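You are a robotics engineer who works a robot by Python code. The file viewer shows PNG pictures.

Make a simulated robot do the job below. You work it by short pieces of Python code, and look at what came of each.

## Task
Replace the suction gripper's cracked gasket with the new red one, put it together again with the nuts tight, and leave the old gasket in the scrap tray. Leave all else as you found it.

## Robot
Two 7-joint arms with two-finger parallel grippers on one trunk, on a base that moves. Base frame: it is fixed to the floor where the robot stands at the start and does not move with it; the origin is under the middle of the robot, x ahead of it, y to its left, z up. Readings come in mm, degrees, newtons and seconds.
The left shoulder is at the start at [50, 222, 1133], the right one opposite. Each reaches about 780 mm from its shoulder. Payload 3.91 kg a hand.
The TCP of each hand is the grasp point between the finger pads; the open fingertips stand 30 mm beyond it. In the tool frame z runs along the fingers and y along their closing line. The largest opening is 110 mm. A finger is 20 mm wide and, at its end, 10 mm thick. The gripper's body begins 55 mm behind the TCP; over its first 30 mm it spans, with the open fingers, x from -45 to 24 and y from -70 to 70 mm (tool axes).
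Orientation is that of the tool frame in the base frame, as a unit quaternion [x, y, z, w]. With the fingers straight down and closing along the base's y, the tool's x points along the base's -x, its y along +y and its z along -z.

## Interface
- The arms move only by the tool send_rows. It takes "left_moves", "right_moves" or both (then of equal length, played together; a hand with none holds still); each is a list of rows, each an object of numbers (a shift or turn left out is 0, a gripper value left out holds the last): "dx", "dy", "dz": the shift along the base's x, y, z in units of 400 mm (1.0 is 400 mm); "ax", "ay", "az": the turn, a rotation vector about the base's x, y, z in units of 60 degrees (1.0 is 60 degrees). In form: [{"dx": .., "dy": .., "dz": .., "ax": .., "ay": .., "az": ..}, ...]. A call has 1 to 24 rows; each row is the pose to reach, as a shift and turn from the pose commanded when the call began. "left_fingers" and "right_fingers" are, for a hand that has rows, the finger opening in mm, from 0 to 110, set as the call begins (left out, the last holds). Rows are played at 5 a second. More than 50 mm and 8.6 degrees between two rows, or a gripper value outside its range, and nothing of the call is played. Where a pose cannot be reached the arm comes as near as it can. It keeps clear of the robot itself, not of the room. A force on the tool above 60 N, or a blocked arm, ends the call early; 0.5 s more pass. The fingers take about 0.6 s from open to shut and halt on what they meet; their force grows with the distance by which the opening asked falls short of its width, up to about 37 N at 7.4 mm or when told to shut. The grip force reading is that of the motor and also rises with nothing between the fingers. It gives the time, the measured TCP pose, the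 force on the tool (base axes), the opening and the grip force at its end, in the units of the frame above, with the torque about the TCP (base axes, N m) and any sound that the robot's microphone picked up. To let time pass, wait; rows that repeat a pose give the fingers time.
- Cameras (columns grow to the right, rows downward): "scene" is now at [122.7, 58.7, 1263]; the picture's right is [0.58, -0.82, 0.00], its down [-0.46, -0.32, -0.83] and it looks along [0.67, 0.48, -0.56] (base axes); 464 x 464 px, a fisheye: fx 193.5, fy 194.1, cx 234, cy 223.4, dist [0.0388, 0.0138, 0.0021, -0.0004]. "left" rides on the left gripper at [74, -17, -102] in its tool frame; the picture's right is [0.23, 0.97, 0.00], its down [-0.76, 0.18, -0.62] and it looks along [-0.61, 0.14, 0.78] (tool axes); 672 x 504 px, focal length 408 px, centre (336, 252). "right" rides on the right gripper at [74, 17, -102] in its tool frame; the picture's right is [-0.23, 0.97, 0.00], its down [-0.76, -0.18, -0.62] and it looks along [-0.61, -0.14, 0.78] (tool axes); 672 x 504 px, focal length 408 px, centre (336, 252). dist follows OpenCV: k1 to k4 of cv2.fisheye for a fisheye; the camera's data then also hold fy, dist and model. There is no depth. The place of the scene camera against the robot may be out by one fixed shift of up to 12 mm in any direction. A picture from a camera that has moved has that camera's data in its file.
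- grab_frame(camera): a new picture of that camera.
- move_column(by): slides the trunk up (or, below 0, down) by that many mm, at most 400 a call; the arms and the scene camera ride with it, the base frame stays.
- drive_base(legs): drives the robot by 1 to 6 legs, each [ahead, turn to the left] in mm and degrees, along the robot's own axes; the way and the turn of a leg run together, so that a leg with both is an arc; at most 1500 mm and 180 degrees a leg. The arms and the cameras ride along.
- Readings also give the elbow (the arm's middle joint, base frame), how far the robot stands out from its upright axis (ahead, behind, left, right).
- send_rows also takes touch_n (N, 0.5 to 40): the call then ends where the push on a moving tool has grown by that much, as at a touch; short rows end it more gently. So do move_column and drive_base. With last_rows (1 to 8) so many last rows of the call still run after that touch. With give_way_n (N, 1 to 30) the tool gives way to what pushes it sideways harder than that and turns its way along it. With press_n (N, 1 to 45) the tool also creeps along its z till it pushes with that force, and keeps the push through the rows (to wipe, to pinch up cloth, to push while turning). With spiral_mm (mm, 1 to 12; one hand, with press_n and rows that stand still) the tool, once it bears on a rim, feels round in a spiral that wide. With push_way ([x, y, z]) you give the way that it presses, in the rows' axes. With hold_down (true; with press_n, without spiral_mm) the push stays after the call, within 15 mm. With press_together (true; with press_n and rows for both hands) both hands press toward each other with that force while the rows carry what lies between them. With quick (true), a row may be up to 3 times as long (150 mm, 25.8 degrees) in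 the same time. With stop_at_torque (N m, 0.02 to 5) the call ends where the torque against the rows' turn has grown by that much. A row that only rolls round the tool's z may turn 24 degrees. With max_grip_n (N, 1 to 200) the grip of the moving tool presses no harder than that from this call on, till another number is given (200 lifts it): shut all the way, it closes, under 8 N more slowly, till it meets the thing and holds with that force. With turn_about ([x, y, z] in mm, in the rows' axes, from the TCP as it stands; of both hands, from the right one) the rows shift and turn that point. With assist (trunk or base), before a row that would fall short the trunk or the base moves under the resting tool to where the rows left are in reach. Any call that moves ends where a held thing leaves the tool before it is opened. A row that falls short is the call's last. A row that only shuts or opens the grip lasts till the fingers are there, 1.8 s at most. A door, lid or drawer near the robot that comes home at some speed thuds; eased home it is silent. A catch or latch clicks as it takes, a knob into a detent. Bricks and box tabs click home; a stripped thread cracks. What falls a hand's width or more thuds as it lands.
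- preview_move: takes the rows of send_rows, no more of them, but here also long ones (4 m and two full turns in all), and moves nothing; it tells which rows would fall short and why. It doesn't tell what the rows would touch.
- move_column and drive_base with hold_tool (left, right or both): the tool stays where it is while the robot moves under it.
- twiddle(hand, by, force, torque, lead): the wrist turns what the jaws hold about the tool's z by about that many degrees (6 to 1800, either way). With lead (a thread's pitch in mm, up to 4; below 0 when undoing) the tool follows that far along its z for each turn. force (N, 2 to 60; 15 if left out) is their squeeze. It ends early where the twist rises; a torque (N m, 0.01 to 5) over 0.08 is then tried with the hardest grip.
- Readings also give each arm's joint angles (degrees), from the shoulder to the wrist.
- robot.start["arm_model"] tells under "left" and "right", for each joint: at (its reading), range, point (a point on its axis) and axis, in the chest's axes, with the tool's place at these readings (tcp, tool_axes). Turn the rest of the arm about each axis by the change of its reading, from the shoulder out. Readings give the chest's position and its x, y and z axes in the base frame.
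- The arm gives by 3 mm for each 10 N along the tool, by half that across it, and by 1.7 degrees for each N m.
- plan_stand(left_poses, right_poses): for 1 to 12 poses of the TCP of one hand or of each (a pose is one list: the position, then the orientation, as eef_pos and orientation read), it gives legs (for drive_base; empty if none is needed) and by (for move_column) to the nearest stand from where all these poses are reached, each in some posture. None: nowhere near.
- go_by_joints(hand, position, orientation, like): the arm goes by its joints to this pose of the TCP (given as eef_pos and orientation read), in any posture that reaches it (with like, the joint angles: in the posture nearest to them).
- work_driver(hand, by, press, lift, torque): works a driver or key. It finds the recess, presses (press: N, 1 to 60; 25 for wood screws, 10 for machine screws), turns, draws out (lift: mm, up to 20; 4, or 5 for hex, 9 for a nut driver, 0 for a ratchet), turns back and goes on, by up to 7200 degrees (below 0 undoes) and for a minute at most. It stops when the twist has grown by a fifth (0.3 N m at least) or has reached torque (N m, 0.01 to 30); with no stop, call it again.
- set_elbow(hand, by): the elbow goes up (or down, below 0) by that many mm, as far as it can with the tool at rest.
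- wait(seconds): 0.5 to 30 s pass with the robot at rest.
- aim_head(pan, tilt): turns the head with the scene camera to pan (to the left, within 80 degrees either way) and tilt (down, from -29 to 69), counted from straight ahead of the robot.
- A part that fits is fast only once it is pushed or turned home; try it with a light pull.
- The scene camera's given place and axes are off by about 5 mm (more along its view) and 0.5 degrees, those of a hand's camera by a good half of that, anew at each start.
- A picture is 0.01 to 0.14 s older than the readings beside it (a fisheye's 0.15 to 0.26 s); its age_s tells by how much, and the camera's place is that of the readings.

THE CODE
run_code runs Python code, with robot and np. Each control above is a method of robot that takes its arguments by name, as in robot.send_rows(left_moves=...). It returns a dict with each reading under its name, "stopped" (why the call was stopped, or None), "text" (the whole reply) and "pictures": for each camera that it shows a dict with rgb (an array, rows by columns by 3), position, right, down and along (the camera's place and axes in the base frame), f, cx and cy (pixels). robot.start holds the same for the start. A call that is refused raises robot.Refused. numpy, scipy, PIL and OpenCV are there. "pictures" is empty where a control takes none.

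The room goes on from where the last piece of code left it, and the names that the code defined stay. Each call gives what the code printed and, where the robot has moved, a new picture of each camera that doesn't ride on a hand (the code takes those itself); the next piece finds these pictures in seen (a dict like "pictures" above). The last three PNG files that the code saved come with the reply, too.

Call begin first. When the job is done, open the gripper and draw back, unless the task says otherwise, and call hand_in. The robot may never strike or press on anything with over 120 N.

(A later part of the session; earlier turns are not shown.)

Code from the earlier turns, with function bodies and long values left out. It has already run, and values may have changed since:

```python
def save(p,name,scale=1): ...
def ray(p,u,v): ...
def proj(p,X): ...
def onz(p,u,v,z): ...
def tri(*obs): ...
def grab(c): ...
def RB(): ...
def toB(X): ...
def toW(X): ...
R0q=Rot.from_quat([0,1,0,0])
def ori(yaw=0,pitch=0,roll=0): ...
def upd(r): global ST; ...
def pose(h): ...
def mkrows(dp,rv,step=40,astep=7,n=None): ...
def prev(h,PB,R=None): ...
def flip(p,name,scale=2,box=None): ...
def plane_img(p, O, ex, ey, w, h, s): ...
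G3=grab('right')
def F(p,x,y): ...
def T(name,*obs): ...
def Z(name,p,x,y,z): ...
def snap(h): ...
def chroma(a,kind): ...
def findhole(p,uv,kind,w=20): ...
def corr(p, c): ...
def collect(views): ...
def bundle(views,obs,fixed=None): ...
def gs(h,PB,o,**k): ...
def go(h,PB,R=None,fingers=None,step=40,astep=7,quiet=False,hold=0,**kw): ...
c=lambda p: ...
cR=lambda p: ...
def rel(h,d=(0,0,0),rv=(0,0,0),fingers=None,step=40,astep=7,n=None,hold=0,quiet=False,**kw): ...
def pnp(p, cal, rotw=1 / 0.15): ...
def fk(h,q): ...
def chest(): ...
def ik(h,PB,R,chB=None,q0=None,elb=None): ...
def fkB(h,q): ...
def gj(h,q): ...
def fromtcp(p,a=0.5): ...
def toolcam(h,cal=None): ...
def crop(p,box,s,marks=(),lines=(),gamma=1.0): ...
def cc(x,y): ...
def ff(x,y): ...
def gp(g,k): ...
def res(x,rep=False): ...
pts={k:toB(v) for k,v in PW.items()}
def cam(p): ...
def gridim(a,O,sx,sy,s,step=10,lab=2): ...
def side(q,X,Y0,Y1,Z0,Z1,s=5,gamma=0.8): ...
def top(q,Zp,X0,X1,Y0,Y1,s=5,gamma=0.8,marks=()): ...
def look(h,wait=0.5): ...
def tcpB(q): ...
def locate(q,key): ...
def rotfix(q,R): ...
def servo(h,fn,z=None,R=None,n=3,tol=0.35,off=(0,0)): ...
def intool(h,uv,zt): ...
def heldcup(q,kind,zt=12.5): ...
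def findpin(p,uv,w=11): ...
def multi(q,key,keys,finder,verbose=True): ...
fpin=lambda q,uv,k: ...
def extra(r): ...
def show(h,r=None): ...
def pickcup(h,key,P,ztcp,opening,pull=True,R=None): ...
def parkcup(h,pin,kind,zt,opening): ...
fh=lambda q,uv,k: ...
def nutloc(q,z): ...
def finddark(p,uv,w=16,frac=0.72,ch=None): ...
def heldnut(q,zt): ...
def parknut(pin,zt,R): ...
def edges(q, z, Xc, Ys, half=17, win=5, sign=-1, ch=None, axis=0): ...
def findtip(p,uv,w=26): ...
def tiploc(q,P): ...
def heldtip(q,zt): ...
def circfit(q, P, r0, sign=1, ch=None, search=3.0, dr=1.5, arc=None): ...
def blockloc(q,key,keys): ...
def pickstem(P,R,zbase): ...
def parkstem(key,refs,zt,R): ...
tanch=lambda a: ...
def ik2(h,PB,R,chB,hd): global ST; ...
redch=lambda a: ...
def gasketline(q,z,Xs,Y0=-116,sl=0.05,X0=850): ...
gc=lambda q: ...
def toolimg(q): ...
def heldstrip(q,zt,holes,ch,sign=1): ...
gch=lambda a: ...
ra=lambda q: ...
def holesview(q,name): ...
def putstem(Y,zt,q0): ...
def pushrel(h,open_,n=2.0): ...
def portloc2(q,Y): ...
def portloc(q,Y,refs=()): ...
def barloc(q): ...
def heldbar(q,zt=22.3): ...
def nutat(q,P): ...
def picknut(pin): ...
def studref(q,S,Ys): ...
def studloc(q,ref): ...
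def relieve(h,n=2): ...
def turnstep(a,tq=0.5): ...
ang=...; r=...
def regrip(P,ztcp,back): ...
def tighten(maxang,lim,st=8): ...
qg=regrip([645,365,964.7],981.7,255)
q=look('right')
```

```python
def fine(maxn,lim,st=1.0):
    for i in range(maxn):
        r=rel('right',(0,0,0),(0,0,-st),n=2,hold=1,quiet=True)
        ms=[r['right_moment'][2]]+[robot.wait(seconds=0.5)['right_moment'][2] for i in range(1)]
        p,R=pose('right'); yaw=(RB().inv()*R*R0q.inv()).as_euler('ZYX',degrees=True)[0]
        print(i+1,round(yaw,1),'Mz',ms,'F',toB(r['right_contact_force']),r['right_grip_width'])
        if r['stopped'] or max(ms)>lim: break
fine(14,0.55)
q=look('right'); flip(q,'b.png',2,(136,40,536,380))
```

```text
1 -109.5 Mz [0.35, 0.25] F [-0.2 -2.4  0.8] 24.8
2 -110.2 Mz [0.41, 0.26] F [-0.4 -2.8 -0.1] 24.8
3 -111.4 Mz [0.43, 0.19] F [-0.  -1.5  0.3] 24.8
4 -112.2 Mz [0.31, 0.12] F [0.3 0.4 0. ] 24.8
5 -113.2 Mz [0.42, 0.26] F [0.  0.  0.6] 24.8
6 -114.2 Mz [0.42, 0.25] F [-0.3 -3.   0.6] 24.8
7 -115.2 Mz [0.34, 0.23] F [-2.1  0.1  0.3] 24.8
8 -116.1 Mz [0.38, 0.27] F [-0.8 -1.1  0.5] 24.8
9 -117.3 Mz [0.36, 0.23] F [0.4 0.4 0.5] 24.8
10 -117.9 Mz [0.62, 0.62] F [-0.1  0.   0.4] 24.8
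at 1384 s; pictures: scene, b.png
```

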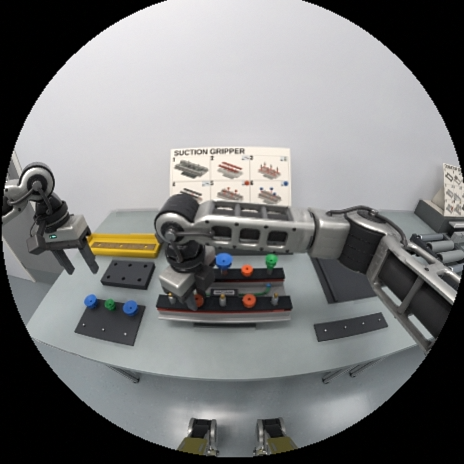

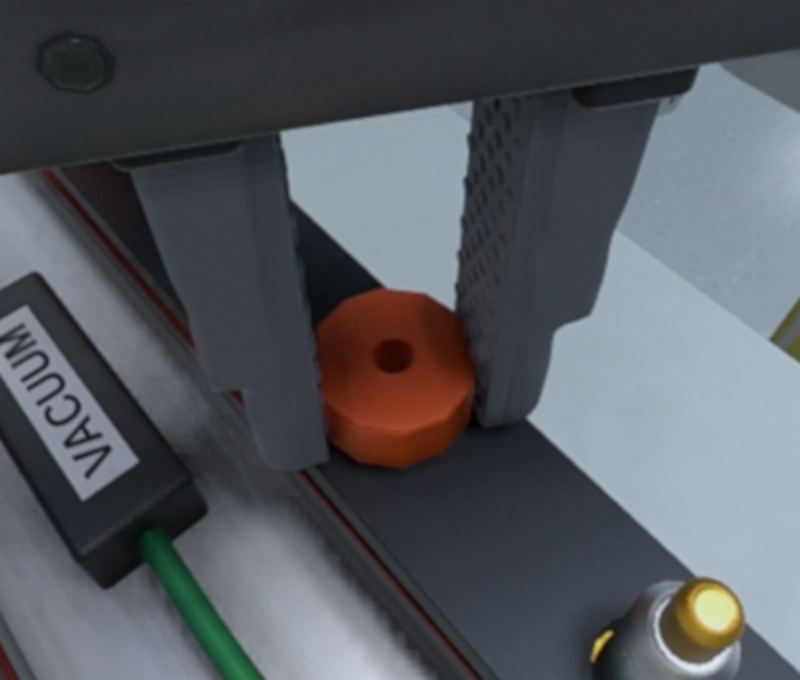

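```python
r=rel('right',(0,0,0),(0,0,0.9),n=2,hold=1)
rel('right',fingers=42,hold=3,quiet=True)
rel('right',(0,0,55),step=12,quiet=True)
go('right',[645,250,1035],ori(-20,0),quiet=True)
q,d=servo('right',lambda q:nutat(q,[645,250,964.8]),R=ori(-20,0),n=1,tol=0.6)
r=rel('right',(0,0,981.8-tcpB(q)[2]),step=10,touch_n=5)
qg=regrip([645,250,964.8],981.7,0); flip(qg,'a.png',2,(136,40,536,380))
def tighten(maxang,lim,st=6):
    ang=0
    while ang<maxang:
        r=turnstep(-st,0.45); ang+=st
        ms=[r['right_moment'][2]]+[robot.wait(seconds=0.5)['right_moment'][2] for i in range(1)]
        p,R=pose('right'); yaw=(RB().inv()*R*R0q.inv()).as_euler('ZYX',degrees=True)[0]
        print(ang,round(yaw,1),'Mz',ms,'F',toB(r['right_contact_force']),r['right_grip_width'])
        if r['stopped'] or ms[0]>lim: break
tighten(190,0.33)
q=look('right'); flip(q,'b.png',2,(136,40,536,380))
```

```text
right B [643.6 365.4 980.8] ypr [-118.2   -0.1    0.1] F [-0.3  0.5 -0.4] M [-0.08, 0.05, 0.01] w 24.8 gf 36.7 t 1384.9 
 servo target [646.3 250.2 964.8] tcp [ 644.3  248.8 1034.6] d [1.92, 1.41, 0.0] rv [-0.29, 0.03, -0.1]
 servo target [645.9 250.5 964.8] tcp [ 646.4  251.  1035. ] d [-0.51, -0.56, 0.0] rv [0.19, 0.03, -0.13]
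right B [646.2 251.8 980.1] ypr [-19.9  -0.1  -0.2] F [ 0.2  0.6 -0.6] M [-0.01, 0.01, 0.0] w 42.1 gf 0.1 t 1395.2 
 servo target [645.6 250.8 964.8] tcp [647.  251.5 980.5] d [-1.46, -0.73, 1.23] rv [0.25, 0.05, 0.0]
 servo target [645.1 250.9 964.8] tcp [644.6 250.4 980.8] d [0.46, 0.5, 0.87] rv [-0.28, -0.49, -0.03]
 servo target [645.6 249.3 964.8] tcp [645.7 249.3 981. ] d [-0.08, 0.04, 0.69] rv [0.25, 0.11, -0.04]
right B [646.  249.  980.7] ypr [-19.9  -0.2  -0.2] F [-0.1  0.4 -0. ] M [0.01, -0.0, 0.01] w 26.2 gf 36.7 t 1400.9 
6 -25.8 Mz [-0.02, -0.02] F [ 0.1  0.2 -0.2] 26.0
12 -31.7 Mz [0.16, 0.12] F [-0.1 -3.5 -0.2] 25.2
18 -37.8 Mz [0.15, 0.16] F [-0.6 -3.  -0.3] 25.2
24 -43.8 Mz [0.16, 0.09] F [-0.8 -2.8 -0.3] 25.0
30 -49.7 Mz [0.11, 0.08] F [-0.5 -4.8  0.5] 25.0
right B [644.  250.3 981.5] ypr [-53.8  -0.4   0. ] F [0.3 0.7 0.5] M [0.01, 0.07, -0.11] w 25.0 gf 36.6 t 1410.5 STOP stopped in row 3 (right hand): the torque grew by the amount asked; the commanded pose is now t
36 -53.8 Mz [-0.11, -0.05] F [0.3 0.7 0.5] 25.0
at 1412 s; pictures: scene, a.png, b.png
```

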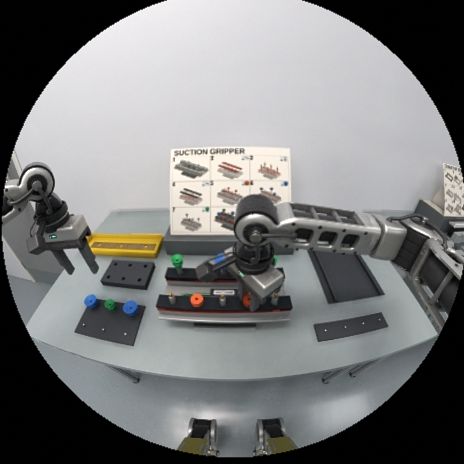

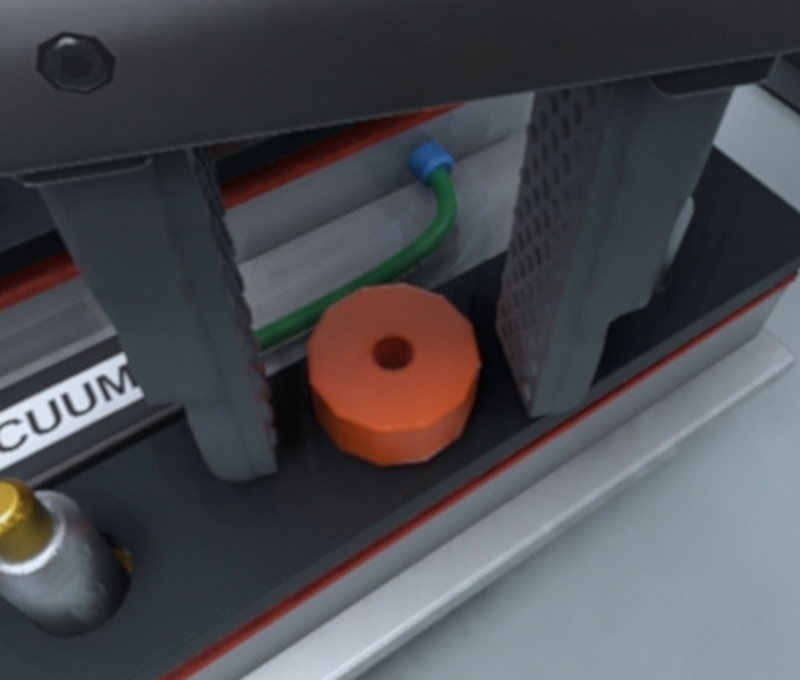

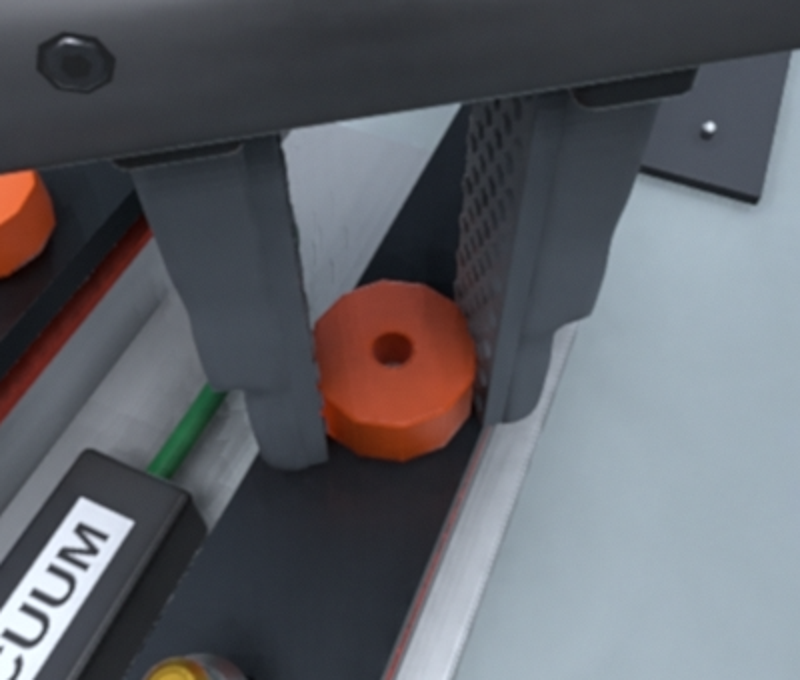

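```python
def fine(maxn,lim,st=1.0):
    out=[]
    for i in range(maxn):
        r=rel('right',(0,0,-st/360),(0,0,-st),n=2,hold=1,quiet=True)
        ms=[r['right_moment'][2]]+[robot.wait(seconds=0.5)['right_moment'][2] for i in range(1)]
        p,R=pose('right'); yaw=(RB().inv()*R*R0q.inv()).as_euler('ZYX',degrees=True)[0]
        out.append((round(float(yaw),1),ms[0],ms[1],r['right_grip_width']))
        if r['stopped'] or ms[1]>lim or ms[0]>lim+0.2: break
        if ms[0]>0.3: st=1.0
    print(out); show('right')
fine(70,0.5,1.8)
q=look('right'); flip(q,'b.png',2,(136,40,536,380))
```

```text
[(-54.3, 0.36, 0.31, 25.0), (-54.6, 0.73, 0.66, 25.0)]
right B [644.  250.3 981.5] ypr [-54.6  -0.4   0.1] F [ 0.5 -1.8  0.1] M [0.04, -0.01, 0.73] w 25.0 gf 36.9 t 1413.4
at 1414 s; pictures: scene, b.png
```

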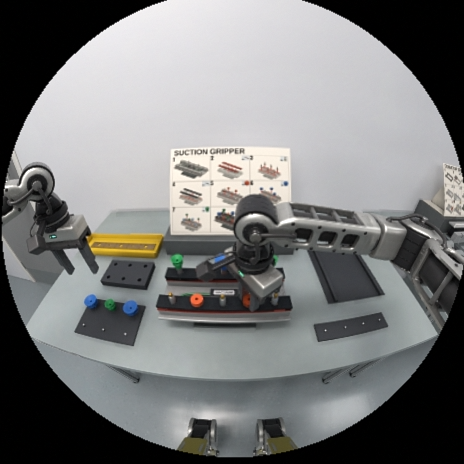

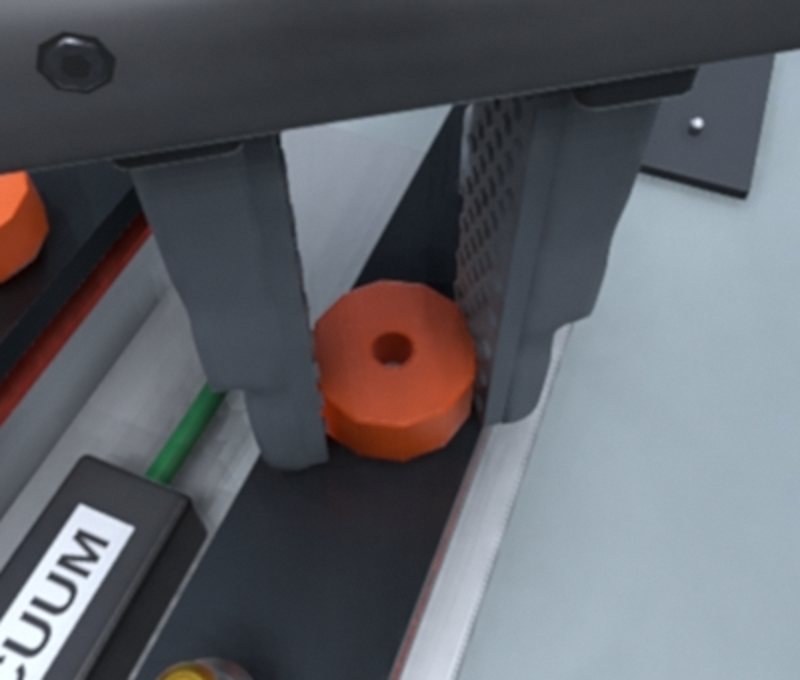

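```python
r=rel('right',(0,0,0),(0,0,1.2),n=2,hold=1)
rel('right',fingers=42,hold=3,quiet=True)
rel('right',(0,0,60),step=12,quiet=True)
go('right',[610,290,1050],ori(0,10),quiet=True,fingers=110)
go('right',[585,290,1025],ori(0,28),quiet=True)
NA=cam(gs('right',[560,290,995],ori(0,42))); flip(NA,'a.png')
side(NA,645,220,390,925,990,7,0.6).save('b.png'); side(cam(G3),645,220,390,925,990,7,0.6).save('c.png')
```

```text
right B [644.  250.3 981.5] ypr [-54.7  -0.5   0. ] F [ 0.3  0.3 -0.5] M [0.02, -0.01, 0.14] w 25.0 gf 37.6 t 1415.1 
right B [559.5 288.6 996.7] ypr [ -0.2 -42.1   0.2] F [ 0.   0.2 -0.2] M [-0.06, 0.03, -0.01] w 110.0 gf 0.1 t 1422.3
at 1422 s; pictures: scene, a.png, b.png, c.png
```

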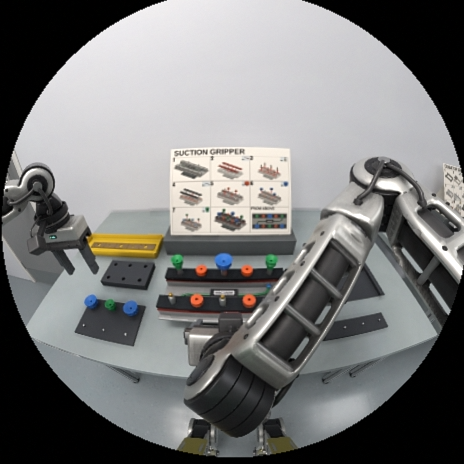

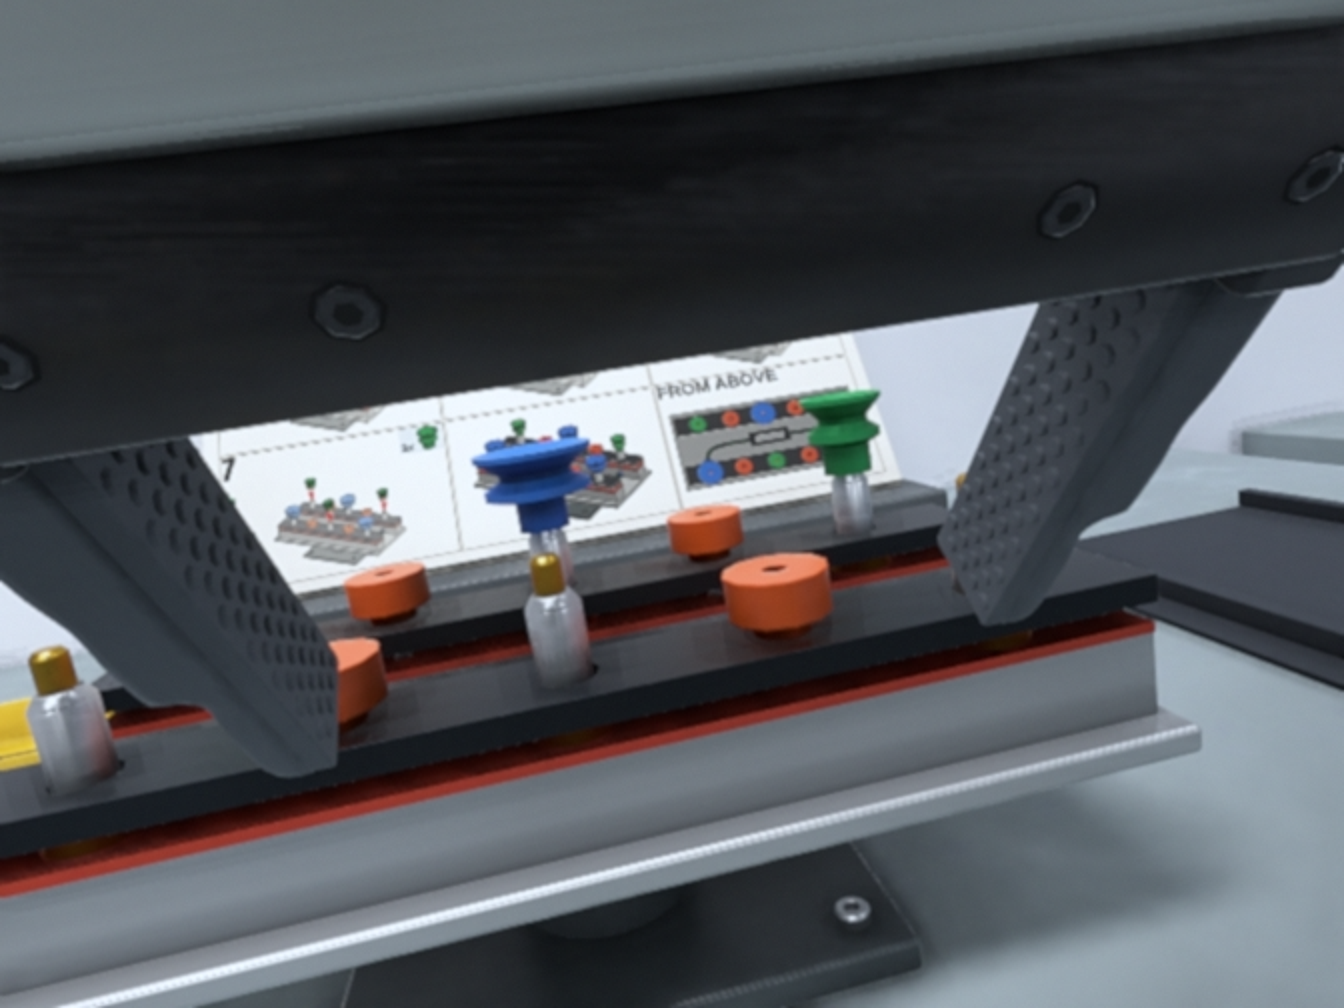

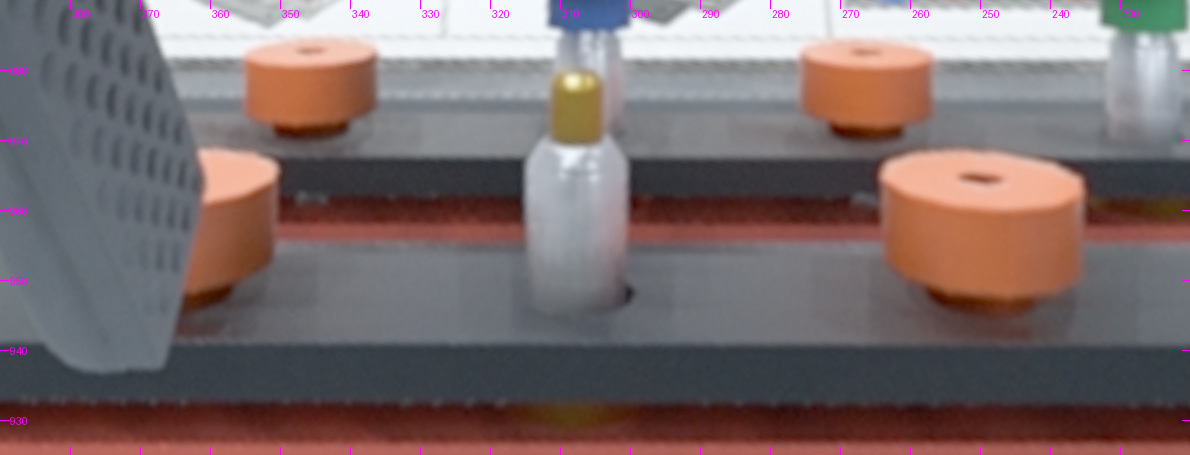

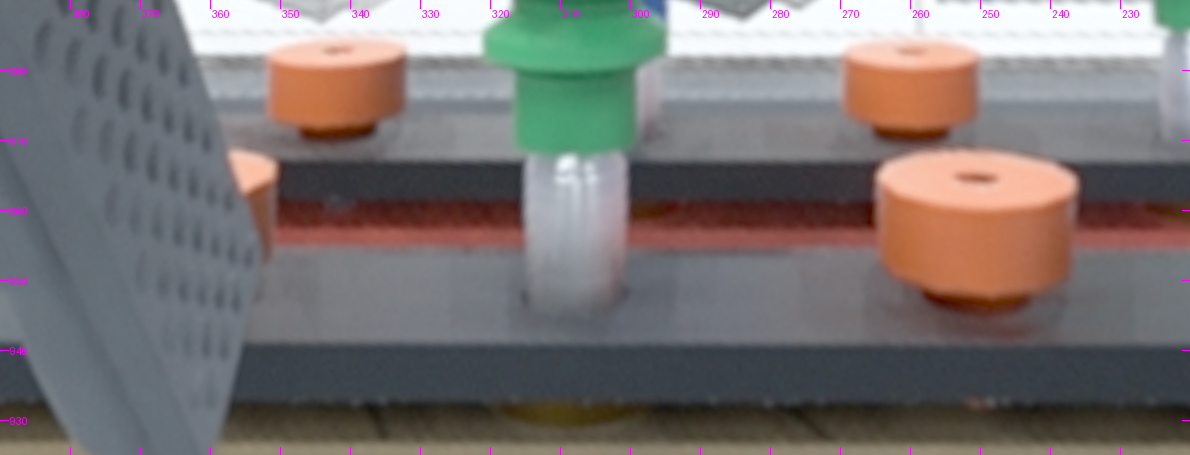

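```python
go('right',[590,250,1060],ori(0,15),quiet=True)
go('right',[600,-60,1090],ori(-45,0),quiet=True,fingers=60)
def cupat(q,P,kind):
    uv=findhole(q,proj(q,toW(P)),kind)
    return None if uv is None else toB(onz(q,*uv,P[2]))
def takecup(pin,kind,opening):
    h='left';R=ori(0,0);P=np.array([654.8,pts[pin][1],878.6])
    go(h,[P[0],P[1],1040],R,fingers=opening,quiet=True)
    go(h,[P[0],P[1],932],R,step=20,quiet=True)
    q,d=servo(h,lambda q:cupat(q,P,kind),R=R,n=1,tol=0.6); assert d is not None
    r=rel(h,(0,0,891-tcpB(q)[2]),step=8,touch_n=5); assert not r['stopped']
    q,d=servo(h,lambda q:cupat(q,P,kind),n=3,tol=0.6); z0=tcpB(q)[2]
    r=rel(h,fingers=0,hold=4,max_grip_n=34)
    qa=look(h); zt=(z0+tcpB(qa)[2])/2-P[2]; print('zt',zt,heldcup(qa,kind,zt))
    r=rel(h,(0,0,12),step=2,touch_n=8); assert not r['stopped']
    r=rel(h,(0,0,165),step=25)
    q=look(h); print('held',heldcup(q,kind,zt)); return zt,q
def putcup(Y,kind,zt,nutkeys):
    h='left';R=ori(0,0); zseat=992.8+zt
    go(h,[645,Y,1068],R,step=30,quiet=True)
    q=look(h); off=heldcup(q,kind,zt); o=toB(q['R'].apply(off))[:2]
    tp=tiploc(q,[645,Y,976]); nl={k:locate(q,k) for k in nutkeys}; print('tip',tp,nl,'off',o)
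    def f(q):
        ds=[]
        for k in nutkeys:
            t=locate(q,k)
            if t is not None and nl[k] is not None: ds.append(t-nl[k])
        return None if not ds else tp+np.mean(ds,0)
    t=tcpB(q); rel(h,np.r_[tp[:2]-o-t[:2],zseat+16-t[2]],rotfix(q,R),step=10,touch_n=4)
    q,d=servo(h,f,off=-o,n=3,tol=0.55)
    r=rel(h,(0,0,-19),step=1,touch_n=4)
    q=look(h); print('over seat',tcpB(q)[2]-zseat,f(q)-tcpB(q),heldcup(q,kind,zt)); return zseat,q,f
zt,q0=takecup('pinBR','b',58)
zseat,q,f=putcup(422.4,'b',zt,['nutL']); flip(q,'a.png',2,(136,40,536,380))
```

```text
servo target [653.9 566.2 878.6] tcp [653.1 567.2 931.7] d [0.77, -1.03, 0.0] rv [-0.01, -0.01, 0.08]
 servo target [655.1 565.6 878.6] tcp [655.2 564.7 931.8] d [-0.12, 0.95, 0.0] rv [0.02, 0.01, 0.06]
left B [656.  565.8 891.2] ypr [-0.1  0.  -0.1] F [ 0.6  0.3 -0.8] M [-0.01, -0.02, 0.0] w 57.8 gf 0.1 t 1431.6 
 servo target [654.4 566.2 878.6] tcp [655.5 565.3 891.1] d [-1.07, 0.97, 0.0] rv [0.0, 0.0, 0.0]
 servo target [654.4 566.3 878.6] tcp [655.5 565.4 891.2] d [-1.11, 0.9, 0.0] rv [0.0, 0.0, 0.0]
 servo target [653.  565.6 878.6] tcp [653.1 566.4 890.4] d [-0.09, -0.79, 0.0] rv [0.0, 0.0, 0.0]
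 servo target [654.9 565.3 878.6] tcp [653.3 564.9 891.6] d [1.68, 0.42, 0.0] rv [0.0, 0.0, 0.0]
left B [653.9 565.2 891.1] ypr [ 0.   0.  -0.1] F [-0.2  0.3 -0. ] M [0.04, -0.02, 0.01] w 39.7 gf 36.1 t 1436.4 
zt 12.939285765864724 [-1.7  0.  12.9]
left B [654.2 566.  902.8] ypr [-0.1  0.  -0.1] F [ 0.5 -0.1 -0.8] M [-0.02, -0.02, 0.01] w 39.7 gf 37.0 t 1438.4 
left B [ 654.2  566.  1070.3] ypr [-0.1  0.  -0.1] F [-0.7  0.  -0.3] M [-0.01, -0.01, -0.01] w 39.7 gf 36.6 t 1440.3 
held [-1.9 -0.  12.9]
tip [645.6 421.8 976. ] {'nutL': array([644.7, 364.4, 964.2])} off [ 1.9 -0. ]
left B [ 643.7  424.4 1022. ] ypr [-0.1  0.  -0.1] F [-0.2 -0.   0.1] M [0.03, -0.01, 0.01] w 39.7 gf 36.8 t 1444.9 
 servo target [646.  421.5 976. ] tcp [ 643.6  424.1 1021.8] d [0.52, -2.55, 0.0] rv [0.0, 0.0, 0.0]
 servo target [645.2 422.6 976. ] tcp [ 644.   422.4 1021. ] d [-0.78, 0.17, 0.0] rv [0.0, 0.0, 0.0]
 servo target [645.9 422.1 976. ] tcp [ 643.6  421.  1021.3] d [0.37, 1.13, 0.0] rv [0.0, 0.0, 0.0]
 servo target [646.4 422.2 976. ] tcp [ 643.7  422.4 1021.8] d [0.79, -0.17, 0.0] rv [0.0, 0.0, 0.0]
left B [ 643.5  422.8 1014.3] ypr [-0.1  0.  -0.1] F [-0.4 -1.1 -1. ] M [-0.04, 0.03, -0.01] w 39.7 gf 36.7 t 1450.7 STOP stopped in row 10 (left hand): the force on the tool changed by as much as was asked; the comma
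over seat 8.775895397897784 [  2.3  -0.5 -38.5] [-1.5  0.5 12.9]
at 1451 s; pictures: scene, a.png
```

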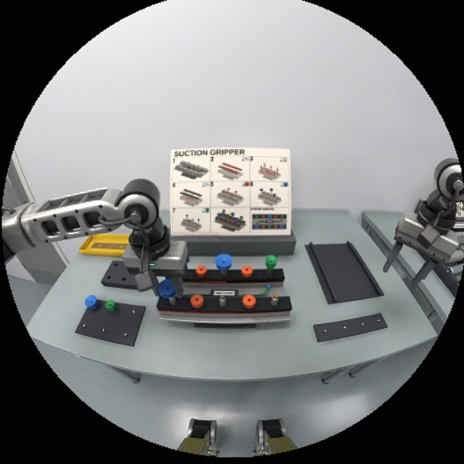

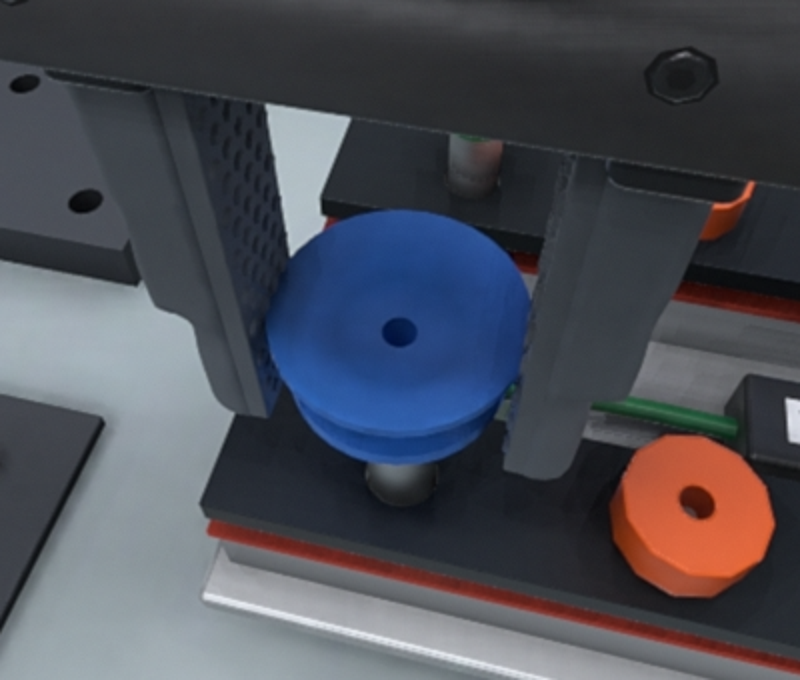

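```python
def pushon(zseat,fmax=20,n=14):
    for i in range(n):
        r=rel('left',(0,0,-1.4),hold=3)
        Fm=toB(r['left_mean force'])
        if r['stopped'] or Fm[2]>fmax: break
        if np.linalg.norm(Fm[:2])>2.5: rel('left',np.r_[Fm[:2]*0.15,0],quiet=True)
    q=look('left'); print('over seat',tcpB(q)[2]-zseat); return q
rel('left',(0.3,-0.7,0),hold=1)
q=pushon(zseat,15); flip(q,'a.png',2,(136,40,536,380)); print(heldcup(q,'b',zt))
```

```text
left B [ 643.9  422.6 1014.7] ypr [0.  0.1 0. ] F [ 0.1 -0.1  0. ] M [-0.01, -0.01, 0.02] w 39.7 gf 36.3 t 1452.1 
left B [ 643.6  422.7 1013.8] ypr [-0.1  0.  -0.1] F [-0.8 -0.7  0.5] M [-0.01, 0.04, 0.01] w 39.7 gf 36.7 t 1452.9 
left B [ 643.7  422.5 1013.2] ypr [ 0.   0.  -0.1] F [ 0.1 -0.2 -0.1] M [-0.03, 0.02, -0.05] w 39.7 gf 36.9 t 1453.8 
left B [ 644.3  422.2 1011.7] ypr [-0.1  0.  -0.1] F [-0.   0.2 -0.3] M [-0.02, 0.03, 0.0] w 39.7 gf 36.6 t 1454.7 
left B [ 644.4  422.6 1009.3] ypr [ 0.   0.  -0.1] F [-0.1  0.  -0.1] M [0.02, -0.01, 0.0] w 39.7 gf 37.2 t 1455.6 
left B [ 643.5  423.5 1008.4] ypr [ 0.   0.  -0.1] F [-0.2 -0.2  0.1] M [0.01, 0.01, 0.0] w 39.7 gf 36.0 t 1456.5 
left B [ 642.8  422.3 1007. ] ypr [-0.1  0.  -0.1] F [-0.1 -0.   0.3] M [-0.05, -0.02, 0.03] w 39.7 gf 36.1 t 1457.4 
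left B [ 644.3  421.9 1004.9] ypr [-0.1  0.  -0.1] F [ 0.2  0.1 -0.1] M [0.05, 0.03, 0.02] w 39.7 gf 36.9 t 1458.3 
left B [ 644.   421.9 1004.8] ypr [-0.1  0.  -0.1] F [-0.7 -1.8  4.3] M [0.0, -0.02, 0.03] w 39.7 gf 36.8 t 1459.2 
  TEXT: ['heard: snap']
left B [ 644.   421.9 1004.8] ypr [-0.1 -0.2 -0. ] F [-1.1 -1.2  6.8] M [-0.01, 0.01, 0.01] w 39.7 gf 36.7 t 1460.1 
left B [ 644.1  421.7 1004.8] ypr [-0.1 -0.1  0.1] F [-0.9  1.   9.2] M [0.05, 0.04, 0.03] w 39.7 gf 37.0 t 1461.0 
left B [ 644.1  421.7 1004.8] ypr [-0.1 -0.2  0.1] F [-1.6  1.9 13.3] M [0.03, 0.03, 0.02] w 39.7 gf 36.7 t 1461.9 
left B [ 644.1  421.8 1004.8] ypr [-0.1 -0.2 -0. ] F [-4.3 -0.  15.5] M [0.03, 0.02, 0.04] w 39.7 gf 37.0 t 1462.8 
over seat -0.25653396334200806
[-1.5  0.5 12.9]
at 1463 s; pictures: scene, a.png
```

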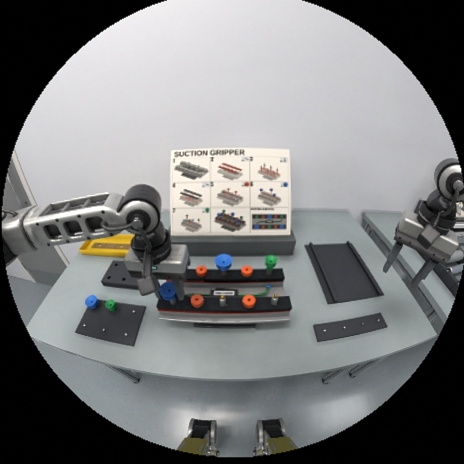

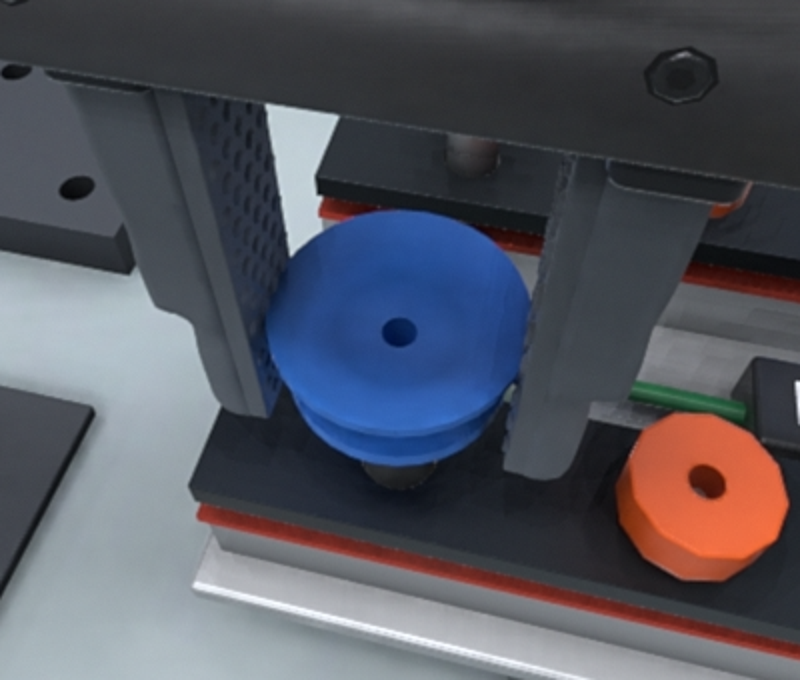

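```python
def pulltest_release(opening):
    for i in range(8):
        r=upd(robot.wait(seconds=0.5)); Fz=r['left_mean force'][2]
        if Fz<-2: break
        rel('left',(0,0,min(3.0,max(0.6,(Fz+2)*0.28))),hold=1,quiet=True)
    show('left')
    rel('left',(0,0,-0.7),quiet=True)
    rel('left',fingers=opening,hold=3,quiet=True)
    rel('left',(0,0,60),step=12,quiet=True)
pulltest_release(60)
go('left',[650,560,1065],ori(0,0),quiet=True)
zt,q0=takecup('pinBL','b',58)
go('left',[645,450,1075],ori(0,0),step=30,quiet=True)
zseat,q,f=putcup(192.5,'b',zt,['nutR']); flip(q,'a.png',2,(136,40,536,380))
```

```text
left B [ 644.1  421.7 1004.8] ypr [ 0.2 -0.1 -0. ] F [-2.7 -0.4 -2.1] M [-0.07, 0.0, -0.02] w 39.7 gf 36.4 t 1467.8 
 servo target [655.7 709.5 878.6] tcp [654.2 709.2 933.4] d [1.49, 0.3, 0.0] rv [-0.33, 0.06, -0.09]
 servo target [655.3 709.7 878.6] tcp [655.6 709.9 932.7] d [-0.3, -0.19, 0.0] rv [0.19, -0.01, 0.34]
left B [655.5 709.9 890.7] ypr [-0.2  0.  -0.1] F [-0.1  0.4  0.3] M [-0.02, 0.03, -0.03] w 57.8 gf 0.1 t 1478.9 
 servo target [655.1 709.1 878.6] tcp [655.3 709.2 890.4] d [-0.11, -0.14, 0.0] rv [0.0, 0.0, 0.0]
left B [655.6 709.8 890.7] ypr [-0.3  0.  -0.2] F [-0.  -0.1  0.1] M [-0.02, -0.02, -0.03] w 39.9 gf 36.7 t 1480.8 
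zt 11.836942590498893 [ 0.2 -0.  11.8]
left B [655.6 710.  902.5] ypr [-0.3  0.  -0.2] F [-0.1  0.4 -1. ] M [0.02, -0.02, -0.01] w 39.9 gf 36.0 t 1482.9 
left B [ 656.1  710.  1067.6] ypr [-0.3  0.1 -0.2] F [-0.1 -0.3  0. ] M [-0.01, 0.01, 0.0] w 39.9 gf 36.2 t 1484.9 
held [ 0.1 -0.1 11.8]
tip [645.3 193.  976. ] {'nutR': array([644.3, 250. , 964.2])} off [-0.1 -0. ]
left B [ 642.7  193.  1019.2] ypr [ 0.1 -0.1  0.2] F [ 0.2 -0.1  0.6] M [-0.02, 0.02, 0.0] w 39.9 gf 36.8 t 1492.7 
 servo target [645.  192.5 976. ] tcp [ 642.8  192.6 1019.1] d [2.34, -0.03, 0.0] rv [0.0, 0.0, 0.0]
 servo target [646.  192.1 976. ] tcp [ 645.3  190.7 1020.1] d [0.85, 1.45, 0.0] rv [0.0, 0.0, 0.0]
 servo target [645.8 193.  976. ] tcp [ 646.2  193.7 1020.1] d [-0.3, -0.65, 0.0] rv [0.0, 0.0, 0.0]
 servo target [645.9 192.8 976. ] tcp [ 646.7  192.9 1019.1] d [-0.61, -0.08, 0.0] rv [0.0, 0.0, 0.0]
left B [ 645.9  193.7 1013. ] ypr [ 0.1 -0.   0.1] F [-0.9 -0.6 -0.3] M [0.01, 0.04, 0.04] w 39.9 gf 36.6 t 1498.6 STOP stopped in row 10 (left hand): the force on the tool changed by as much as was asked; the comma
over seat 8.824742385850413 [  0.6   0.2 -37.5] [ 0.1 -0.1 11.8]
at 1499 s; pictures: scene, a.png
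```

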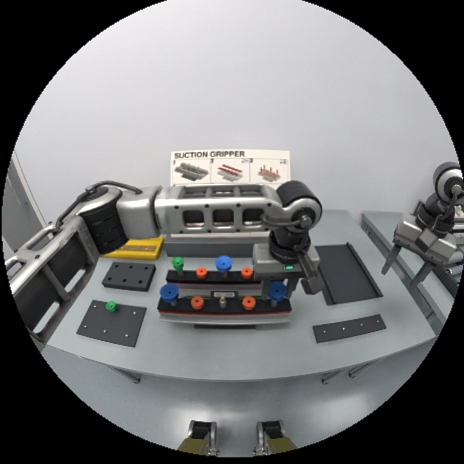

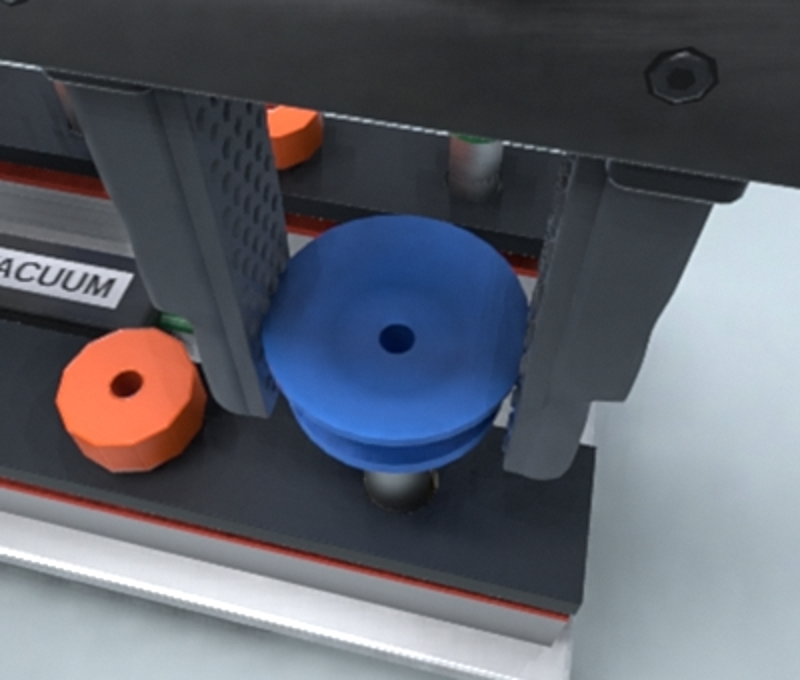

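```python
rel('left',(-0.5,-0.4,0),hold=1)
q=pushon(zseat,11); flip(q,'a.png',2,(136,40,536,380)); print(heldcup(q,'b',zt))
```

```text
left B [ 646.   193.6 1013.4] ypr [ 0.1 -0.   0.1] F [-0.9 -0.2  0.3] M [-0.01, 0.01, -0.01] w 39.9 gf 36.7 t 1499.6 
left B [ 646.   193.6 1012.6] ypr [ 0.1 -0.   0.1] F [-0.9 -0.3  1.5] M [-0.04, 0.03, 0.0] w 39.9 gf 36.5 t 1500.5 
left B [ 643.9  191.7 1012.5] ypr [ 0.1 -0.1  0.2] F [-0.4  0.  -0. ] M [0.02, -0.04, 0.02] w 39.9 gf 36.5 t 1501.4 
left B [ 645.1  192.1 1010. ] ypr [ 0.1 -0.   0.2] F [-1.7  0.1  0.2] M [-0.02, 0.09, 0.0] w 39.9 gf 36.4 t 1502.3 
left B [ 645.8  192.9 1009.6] ypr [ 0.1 -0.   0.1] F [-3.   0.1  1.4] M [0.0, 0.07, 0.01] w 39.9 gf 36.5 t 1503.2 
left B [ 645.8  193.6 1006.7] ypr [ 0.1 -0.1  0.2] F [-0.9  1.4  0.6] M [0.08, 0.02, 0.03] w 39.9 gf 35.8 t 1504.6 
left B [ 645.   191.4 1006.4] ypr [ 0.1 -0.1  0.2] F [-0.   0.5  0.7] M [0.02, 0.08, 0.0] w 39.9 gf 36.9 t 1505.5 
left B [ 646.4  194.4 1005.1] ypr [ 0.1 -0.4 -0.2] F [-1.4  1.9  3.1] M [-0.11, -0.03, -0.01] w 39.9 gf 36.8 t 1506.4 
  TEXT: ['heard: snap']
left B [ 646.4  194.4 1005.1] ypr [ 0.2 -0.2 -0.1] F [-1.1  1.2  6.4] M [-0.09, -0.0, 0.02] w 39.9 gf 35.8 t 1507.3 
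left B [ 646.4  194.4 1005.1] ypr [ 0.2 -0.2 -0.1] F [-0.4  1.4  8.7] M [-0.08, -0.01, 0.01] w 39.9 gf 35.9 t 1508.2 
left B [ 646.4  194.3 1005.1] ypr [ 0.2 -0.3 -0.1] F [-0.7  2.2 10.6] M [-0.03, -0.02, -0.03] w 39.9 gf 36.4 t 1509.1 
left B [ 646.3  194.5 1005.1] ypr [ 0.2 -0.3 -0.2] F [-0.9  0.2 14.7] M [0.02, -0.01, 0.03] w 39.9 gf 37.2 t 1510.0 
over seat 0.9152172164092462
[ 0.4  0.1 11.8]
at 1511 s; pictures: scene, a.png
```

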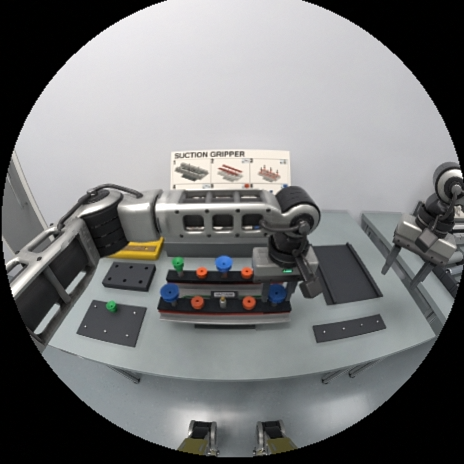

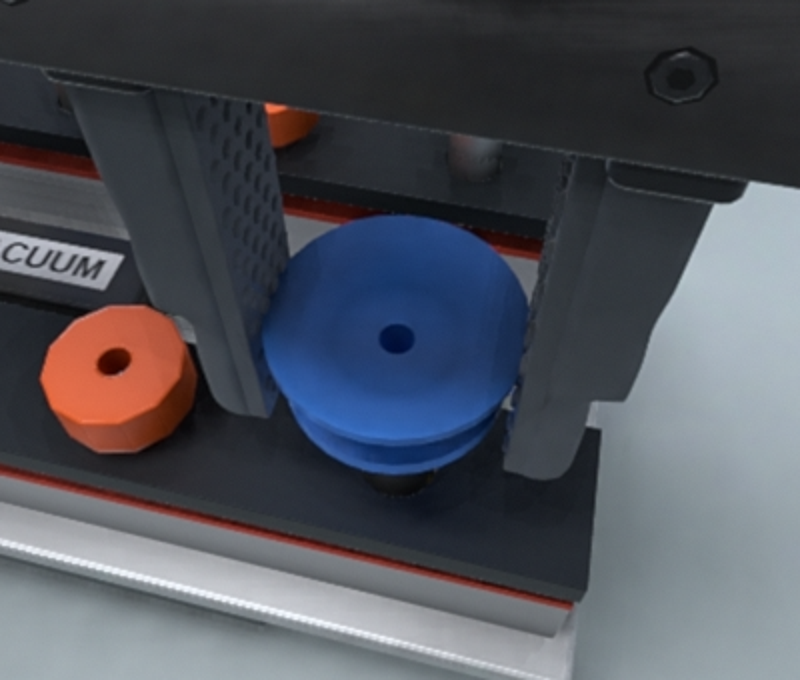

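```python
pulltest_release(60)
go('left',[650,560,1070],ori(0,0),quiet=True)
zt,q0=takecup('pinBM','g',46)
go('left',[645,450,1075],ori(0,0),step=30,quiet=True)
zseat,q,f=putcup(307.5,'g',zt,['nutR','nutL']); flip(q,'a.png',2,(136,40,536,380))
r=upd(robot.wait(seconds=0.6)); show('left')
```

```text
left B [ 646.4  194.4 1005.1] ypr [ 0.1 -0.1 -0. ] F [-2.1 -1.5 -3.4] M [-0.15, -0.02, 0.03] w 39.9 gf 36.7 t 1515.1 
 servo target [656.6 637.4 878.6] tcp [655.5 637.5 934. ] d [1.11, -0.07, 0.0] rv [-0.04, 0.06, -0.0]
 servo target [656.6 637.1 878.6] tcp [657.5 637.5 933.1] d [-0.85, -0.39, 0.0] rv [-0.03, 0.0, -0.04]
left B [656.4 639.  891.1] ypr [0. 0. 0.] F [-0.2 -0.  -0.3] M [0.01, -0.0, -0.04] w 46.0 gf 0.0 t 1526.9 
 servo target [655.7 638.1 878.6] tcp [655.9 638.5 891.7] d [-0.22, -0.41, 0.0] rv [0.0, 0.0, 0.0]
left B [656.4 638.8 891.4] ypr [0. 0. 0.] F [-0.1  0.2  0.1] M [-0.01, -0.02, -0.01] w 27.8 gf 37.2 t 1528.8 
zt 13.153834349857675 [ 0.4  0.1 13.2]
left B [655.3 638.  903.6] ypr [0. 0. 0.] F [ 0.3 -0.4  0.3] M [-0.04, 0.02, 0.01] w 27.8 gf 36.7 t 1530.9 
left B [ 656.8  638.2 1068.8] ypr [0. 0. 0.] F [-0.9  0.7 -1.4] M [-0.03, -0.01, 0.01] w 27.8 gf 37.2 t 1532.9 
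held [ 0.2 -0.  13.2]
tip [644.7 306.5 976. ] {'nutR': array([643.9, 248.6, 964.2]), 'nutL': array([643.7, 363.5, 964.2])} off [-0.2  0.1]
left B [ 644.6  307.3 1023.6] ypr [0. 0. 0.] F [-0.  -0.7 -0.4] M [0.0, -0.03, 0.0] w 27.8 gf 36.6 t 1539.5 
 servo target [645.1 308.1 976. ] tcp [ 644.9  307.2 1023.3] d [0.45, 0.79, 0.0] rv [0.0, 0.0, 0.0]
 servo target [645.6 308.2 976. ] tcp [ 646.2  307.2 1024. ] d [-0.36, 0.92, 0.0] rv [0.0, 0.0, 0.0]
 servo target [645.6 307.2 976. ] tcp [ 646.2  307.5 1022.4] d [-0.46, -0.51, 0.0] rv [0.0, 0.0, 0.0]
 servo target [645.4 308.  976. ] tcp [ 645.   307.4 1022.5] d [0.54, 0.49, 0.0] rv [0.0, 0.0, 0.0]
left B [ 645.   306.6 1015.9] ypr [0.  0.1 0. ] F [-0.6  0.7  1.1] M [0.02, -0.01, 0.04] w 27.8 gf 37.5 t 1545.7 STOP stopped in row 11 (left hand): the force on the tool changed by as much as was asked; the comma
over seat 9.611272373520023 [  0.8   0.8 -39.6] [ 0.2  0.4 13.2]
left B [ 645.1  306.6 1016. ] ypr [0. 0. 0.] F [-0.7  0.1  0.3] M [-0.0, 0.03, 0.01] w 27.8 gf 37.3 t 1546.8
at 1547 s; pictures: scene, a.png
```

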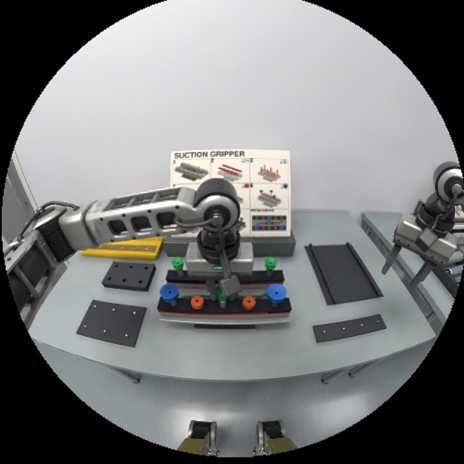

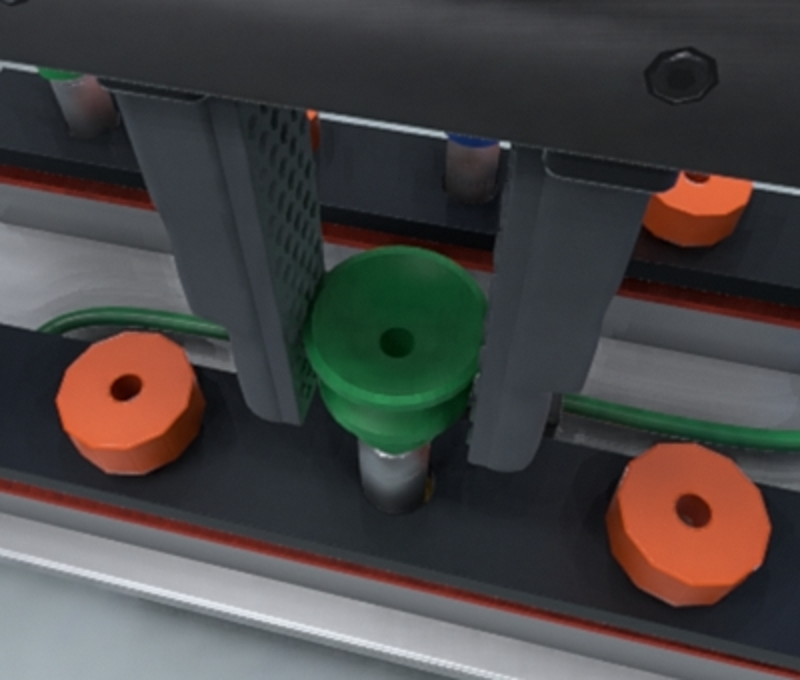

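```python
rel('left',(-0.4,0.7,0),hold=1)
q=pushon(zseat,11,16); flip(q,'a.png',2,(136,40,536,380)); print(heldcup(q,'g',zt))
```

```text
left B [ 646.2  308.  1015.1] ypr [0. 0. 0.] F [-1.  -0.2  0.6] M [-0.01, 0.04, 0.04] w 27.8 gf 37.3 t 1547.3 
left B [ 645.8  307.3 1013.8] ypr [0. 0. 0.] F [-0.7 -0.9  0.6] M [-0.0, 0.02, 0.01] w 27.8 gf 37.3 t 1548.2 
left B [ 644.9  308.6 1012.9] ypr [ 0.   0.  -0.1] F [-0.3 -2.   1.1] M [-0.05, -0.0, 0.0] w 27.8 gf 37.3 t 1549.1 
left B [ 643.8  307.1 1009.9] ypr [0. 0. 0.] F [-0.3 -1.3  0.8] M [-0.03, 0.02, 0.0] w 27.8 gf 37.4 t 1550.0 
left B [ 644.7  308.8 1010.2] ypr [-0.1  0.  -0.1] F [-1.7 -2.1  1.2] M [-0.07, 0.05, 0.0] w 27.8 gf 37.1 t 1550.9 
left B [ 644.5  308.  1007.5] ypr [0. 0. 0.] F [-0.2 -0.5 -0.1] M [-0.01, 0.0, 0.0] w 27.8 gf 37.3 t 1552.1 
left B [ 645.3  307.2 1007.4] ypr [0. 0. 0.] F [ 0.   0.3 -0.3] M [-0.02, 0.02, -0.03] w 27.8 gf 37.2 t 1553.0 
left B [ 645.   307.2 1007.1] ypr [-0.1 -0.1 -0.4] F [-0.2 -1.   2.4] M [-0.19, -0.06, 0.0] w 27.8 gf 37.0 t 1553.9 
  TEXT: ['heard: snap']
left B [ 645.   307.3 1007.1] ypr [-0.1 -0.1 -0.4] F [-0.  -1.7  4.7] M [-0.14, -0.03, 0.0] w 27.8 gf 37.0 t 1554.8 
left B [ 645.   307.2 1007.1] ypr [-0.1 -0.1 -0.4] F [-0.2 -1.3  9.1] M [-0.14, 0.01, 0.0] w 27.8 gf 37.2 t 1555.7 
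left B [ 645.   307.2 1007.1] ypr [ 0.  -0.2 -0.3] F [-0.6  1.7 11.5] M [-0.1, 0.0, -0.01] w 27.8 gf 37.1 t 1556.6 
over seat 1.285029742245115
[ 0.3  0.5 13.2]
at 1557 s; pictures: scene, a.png
```

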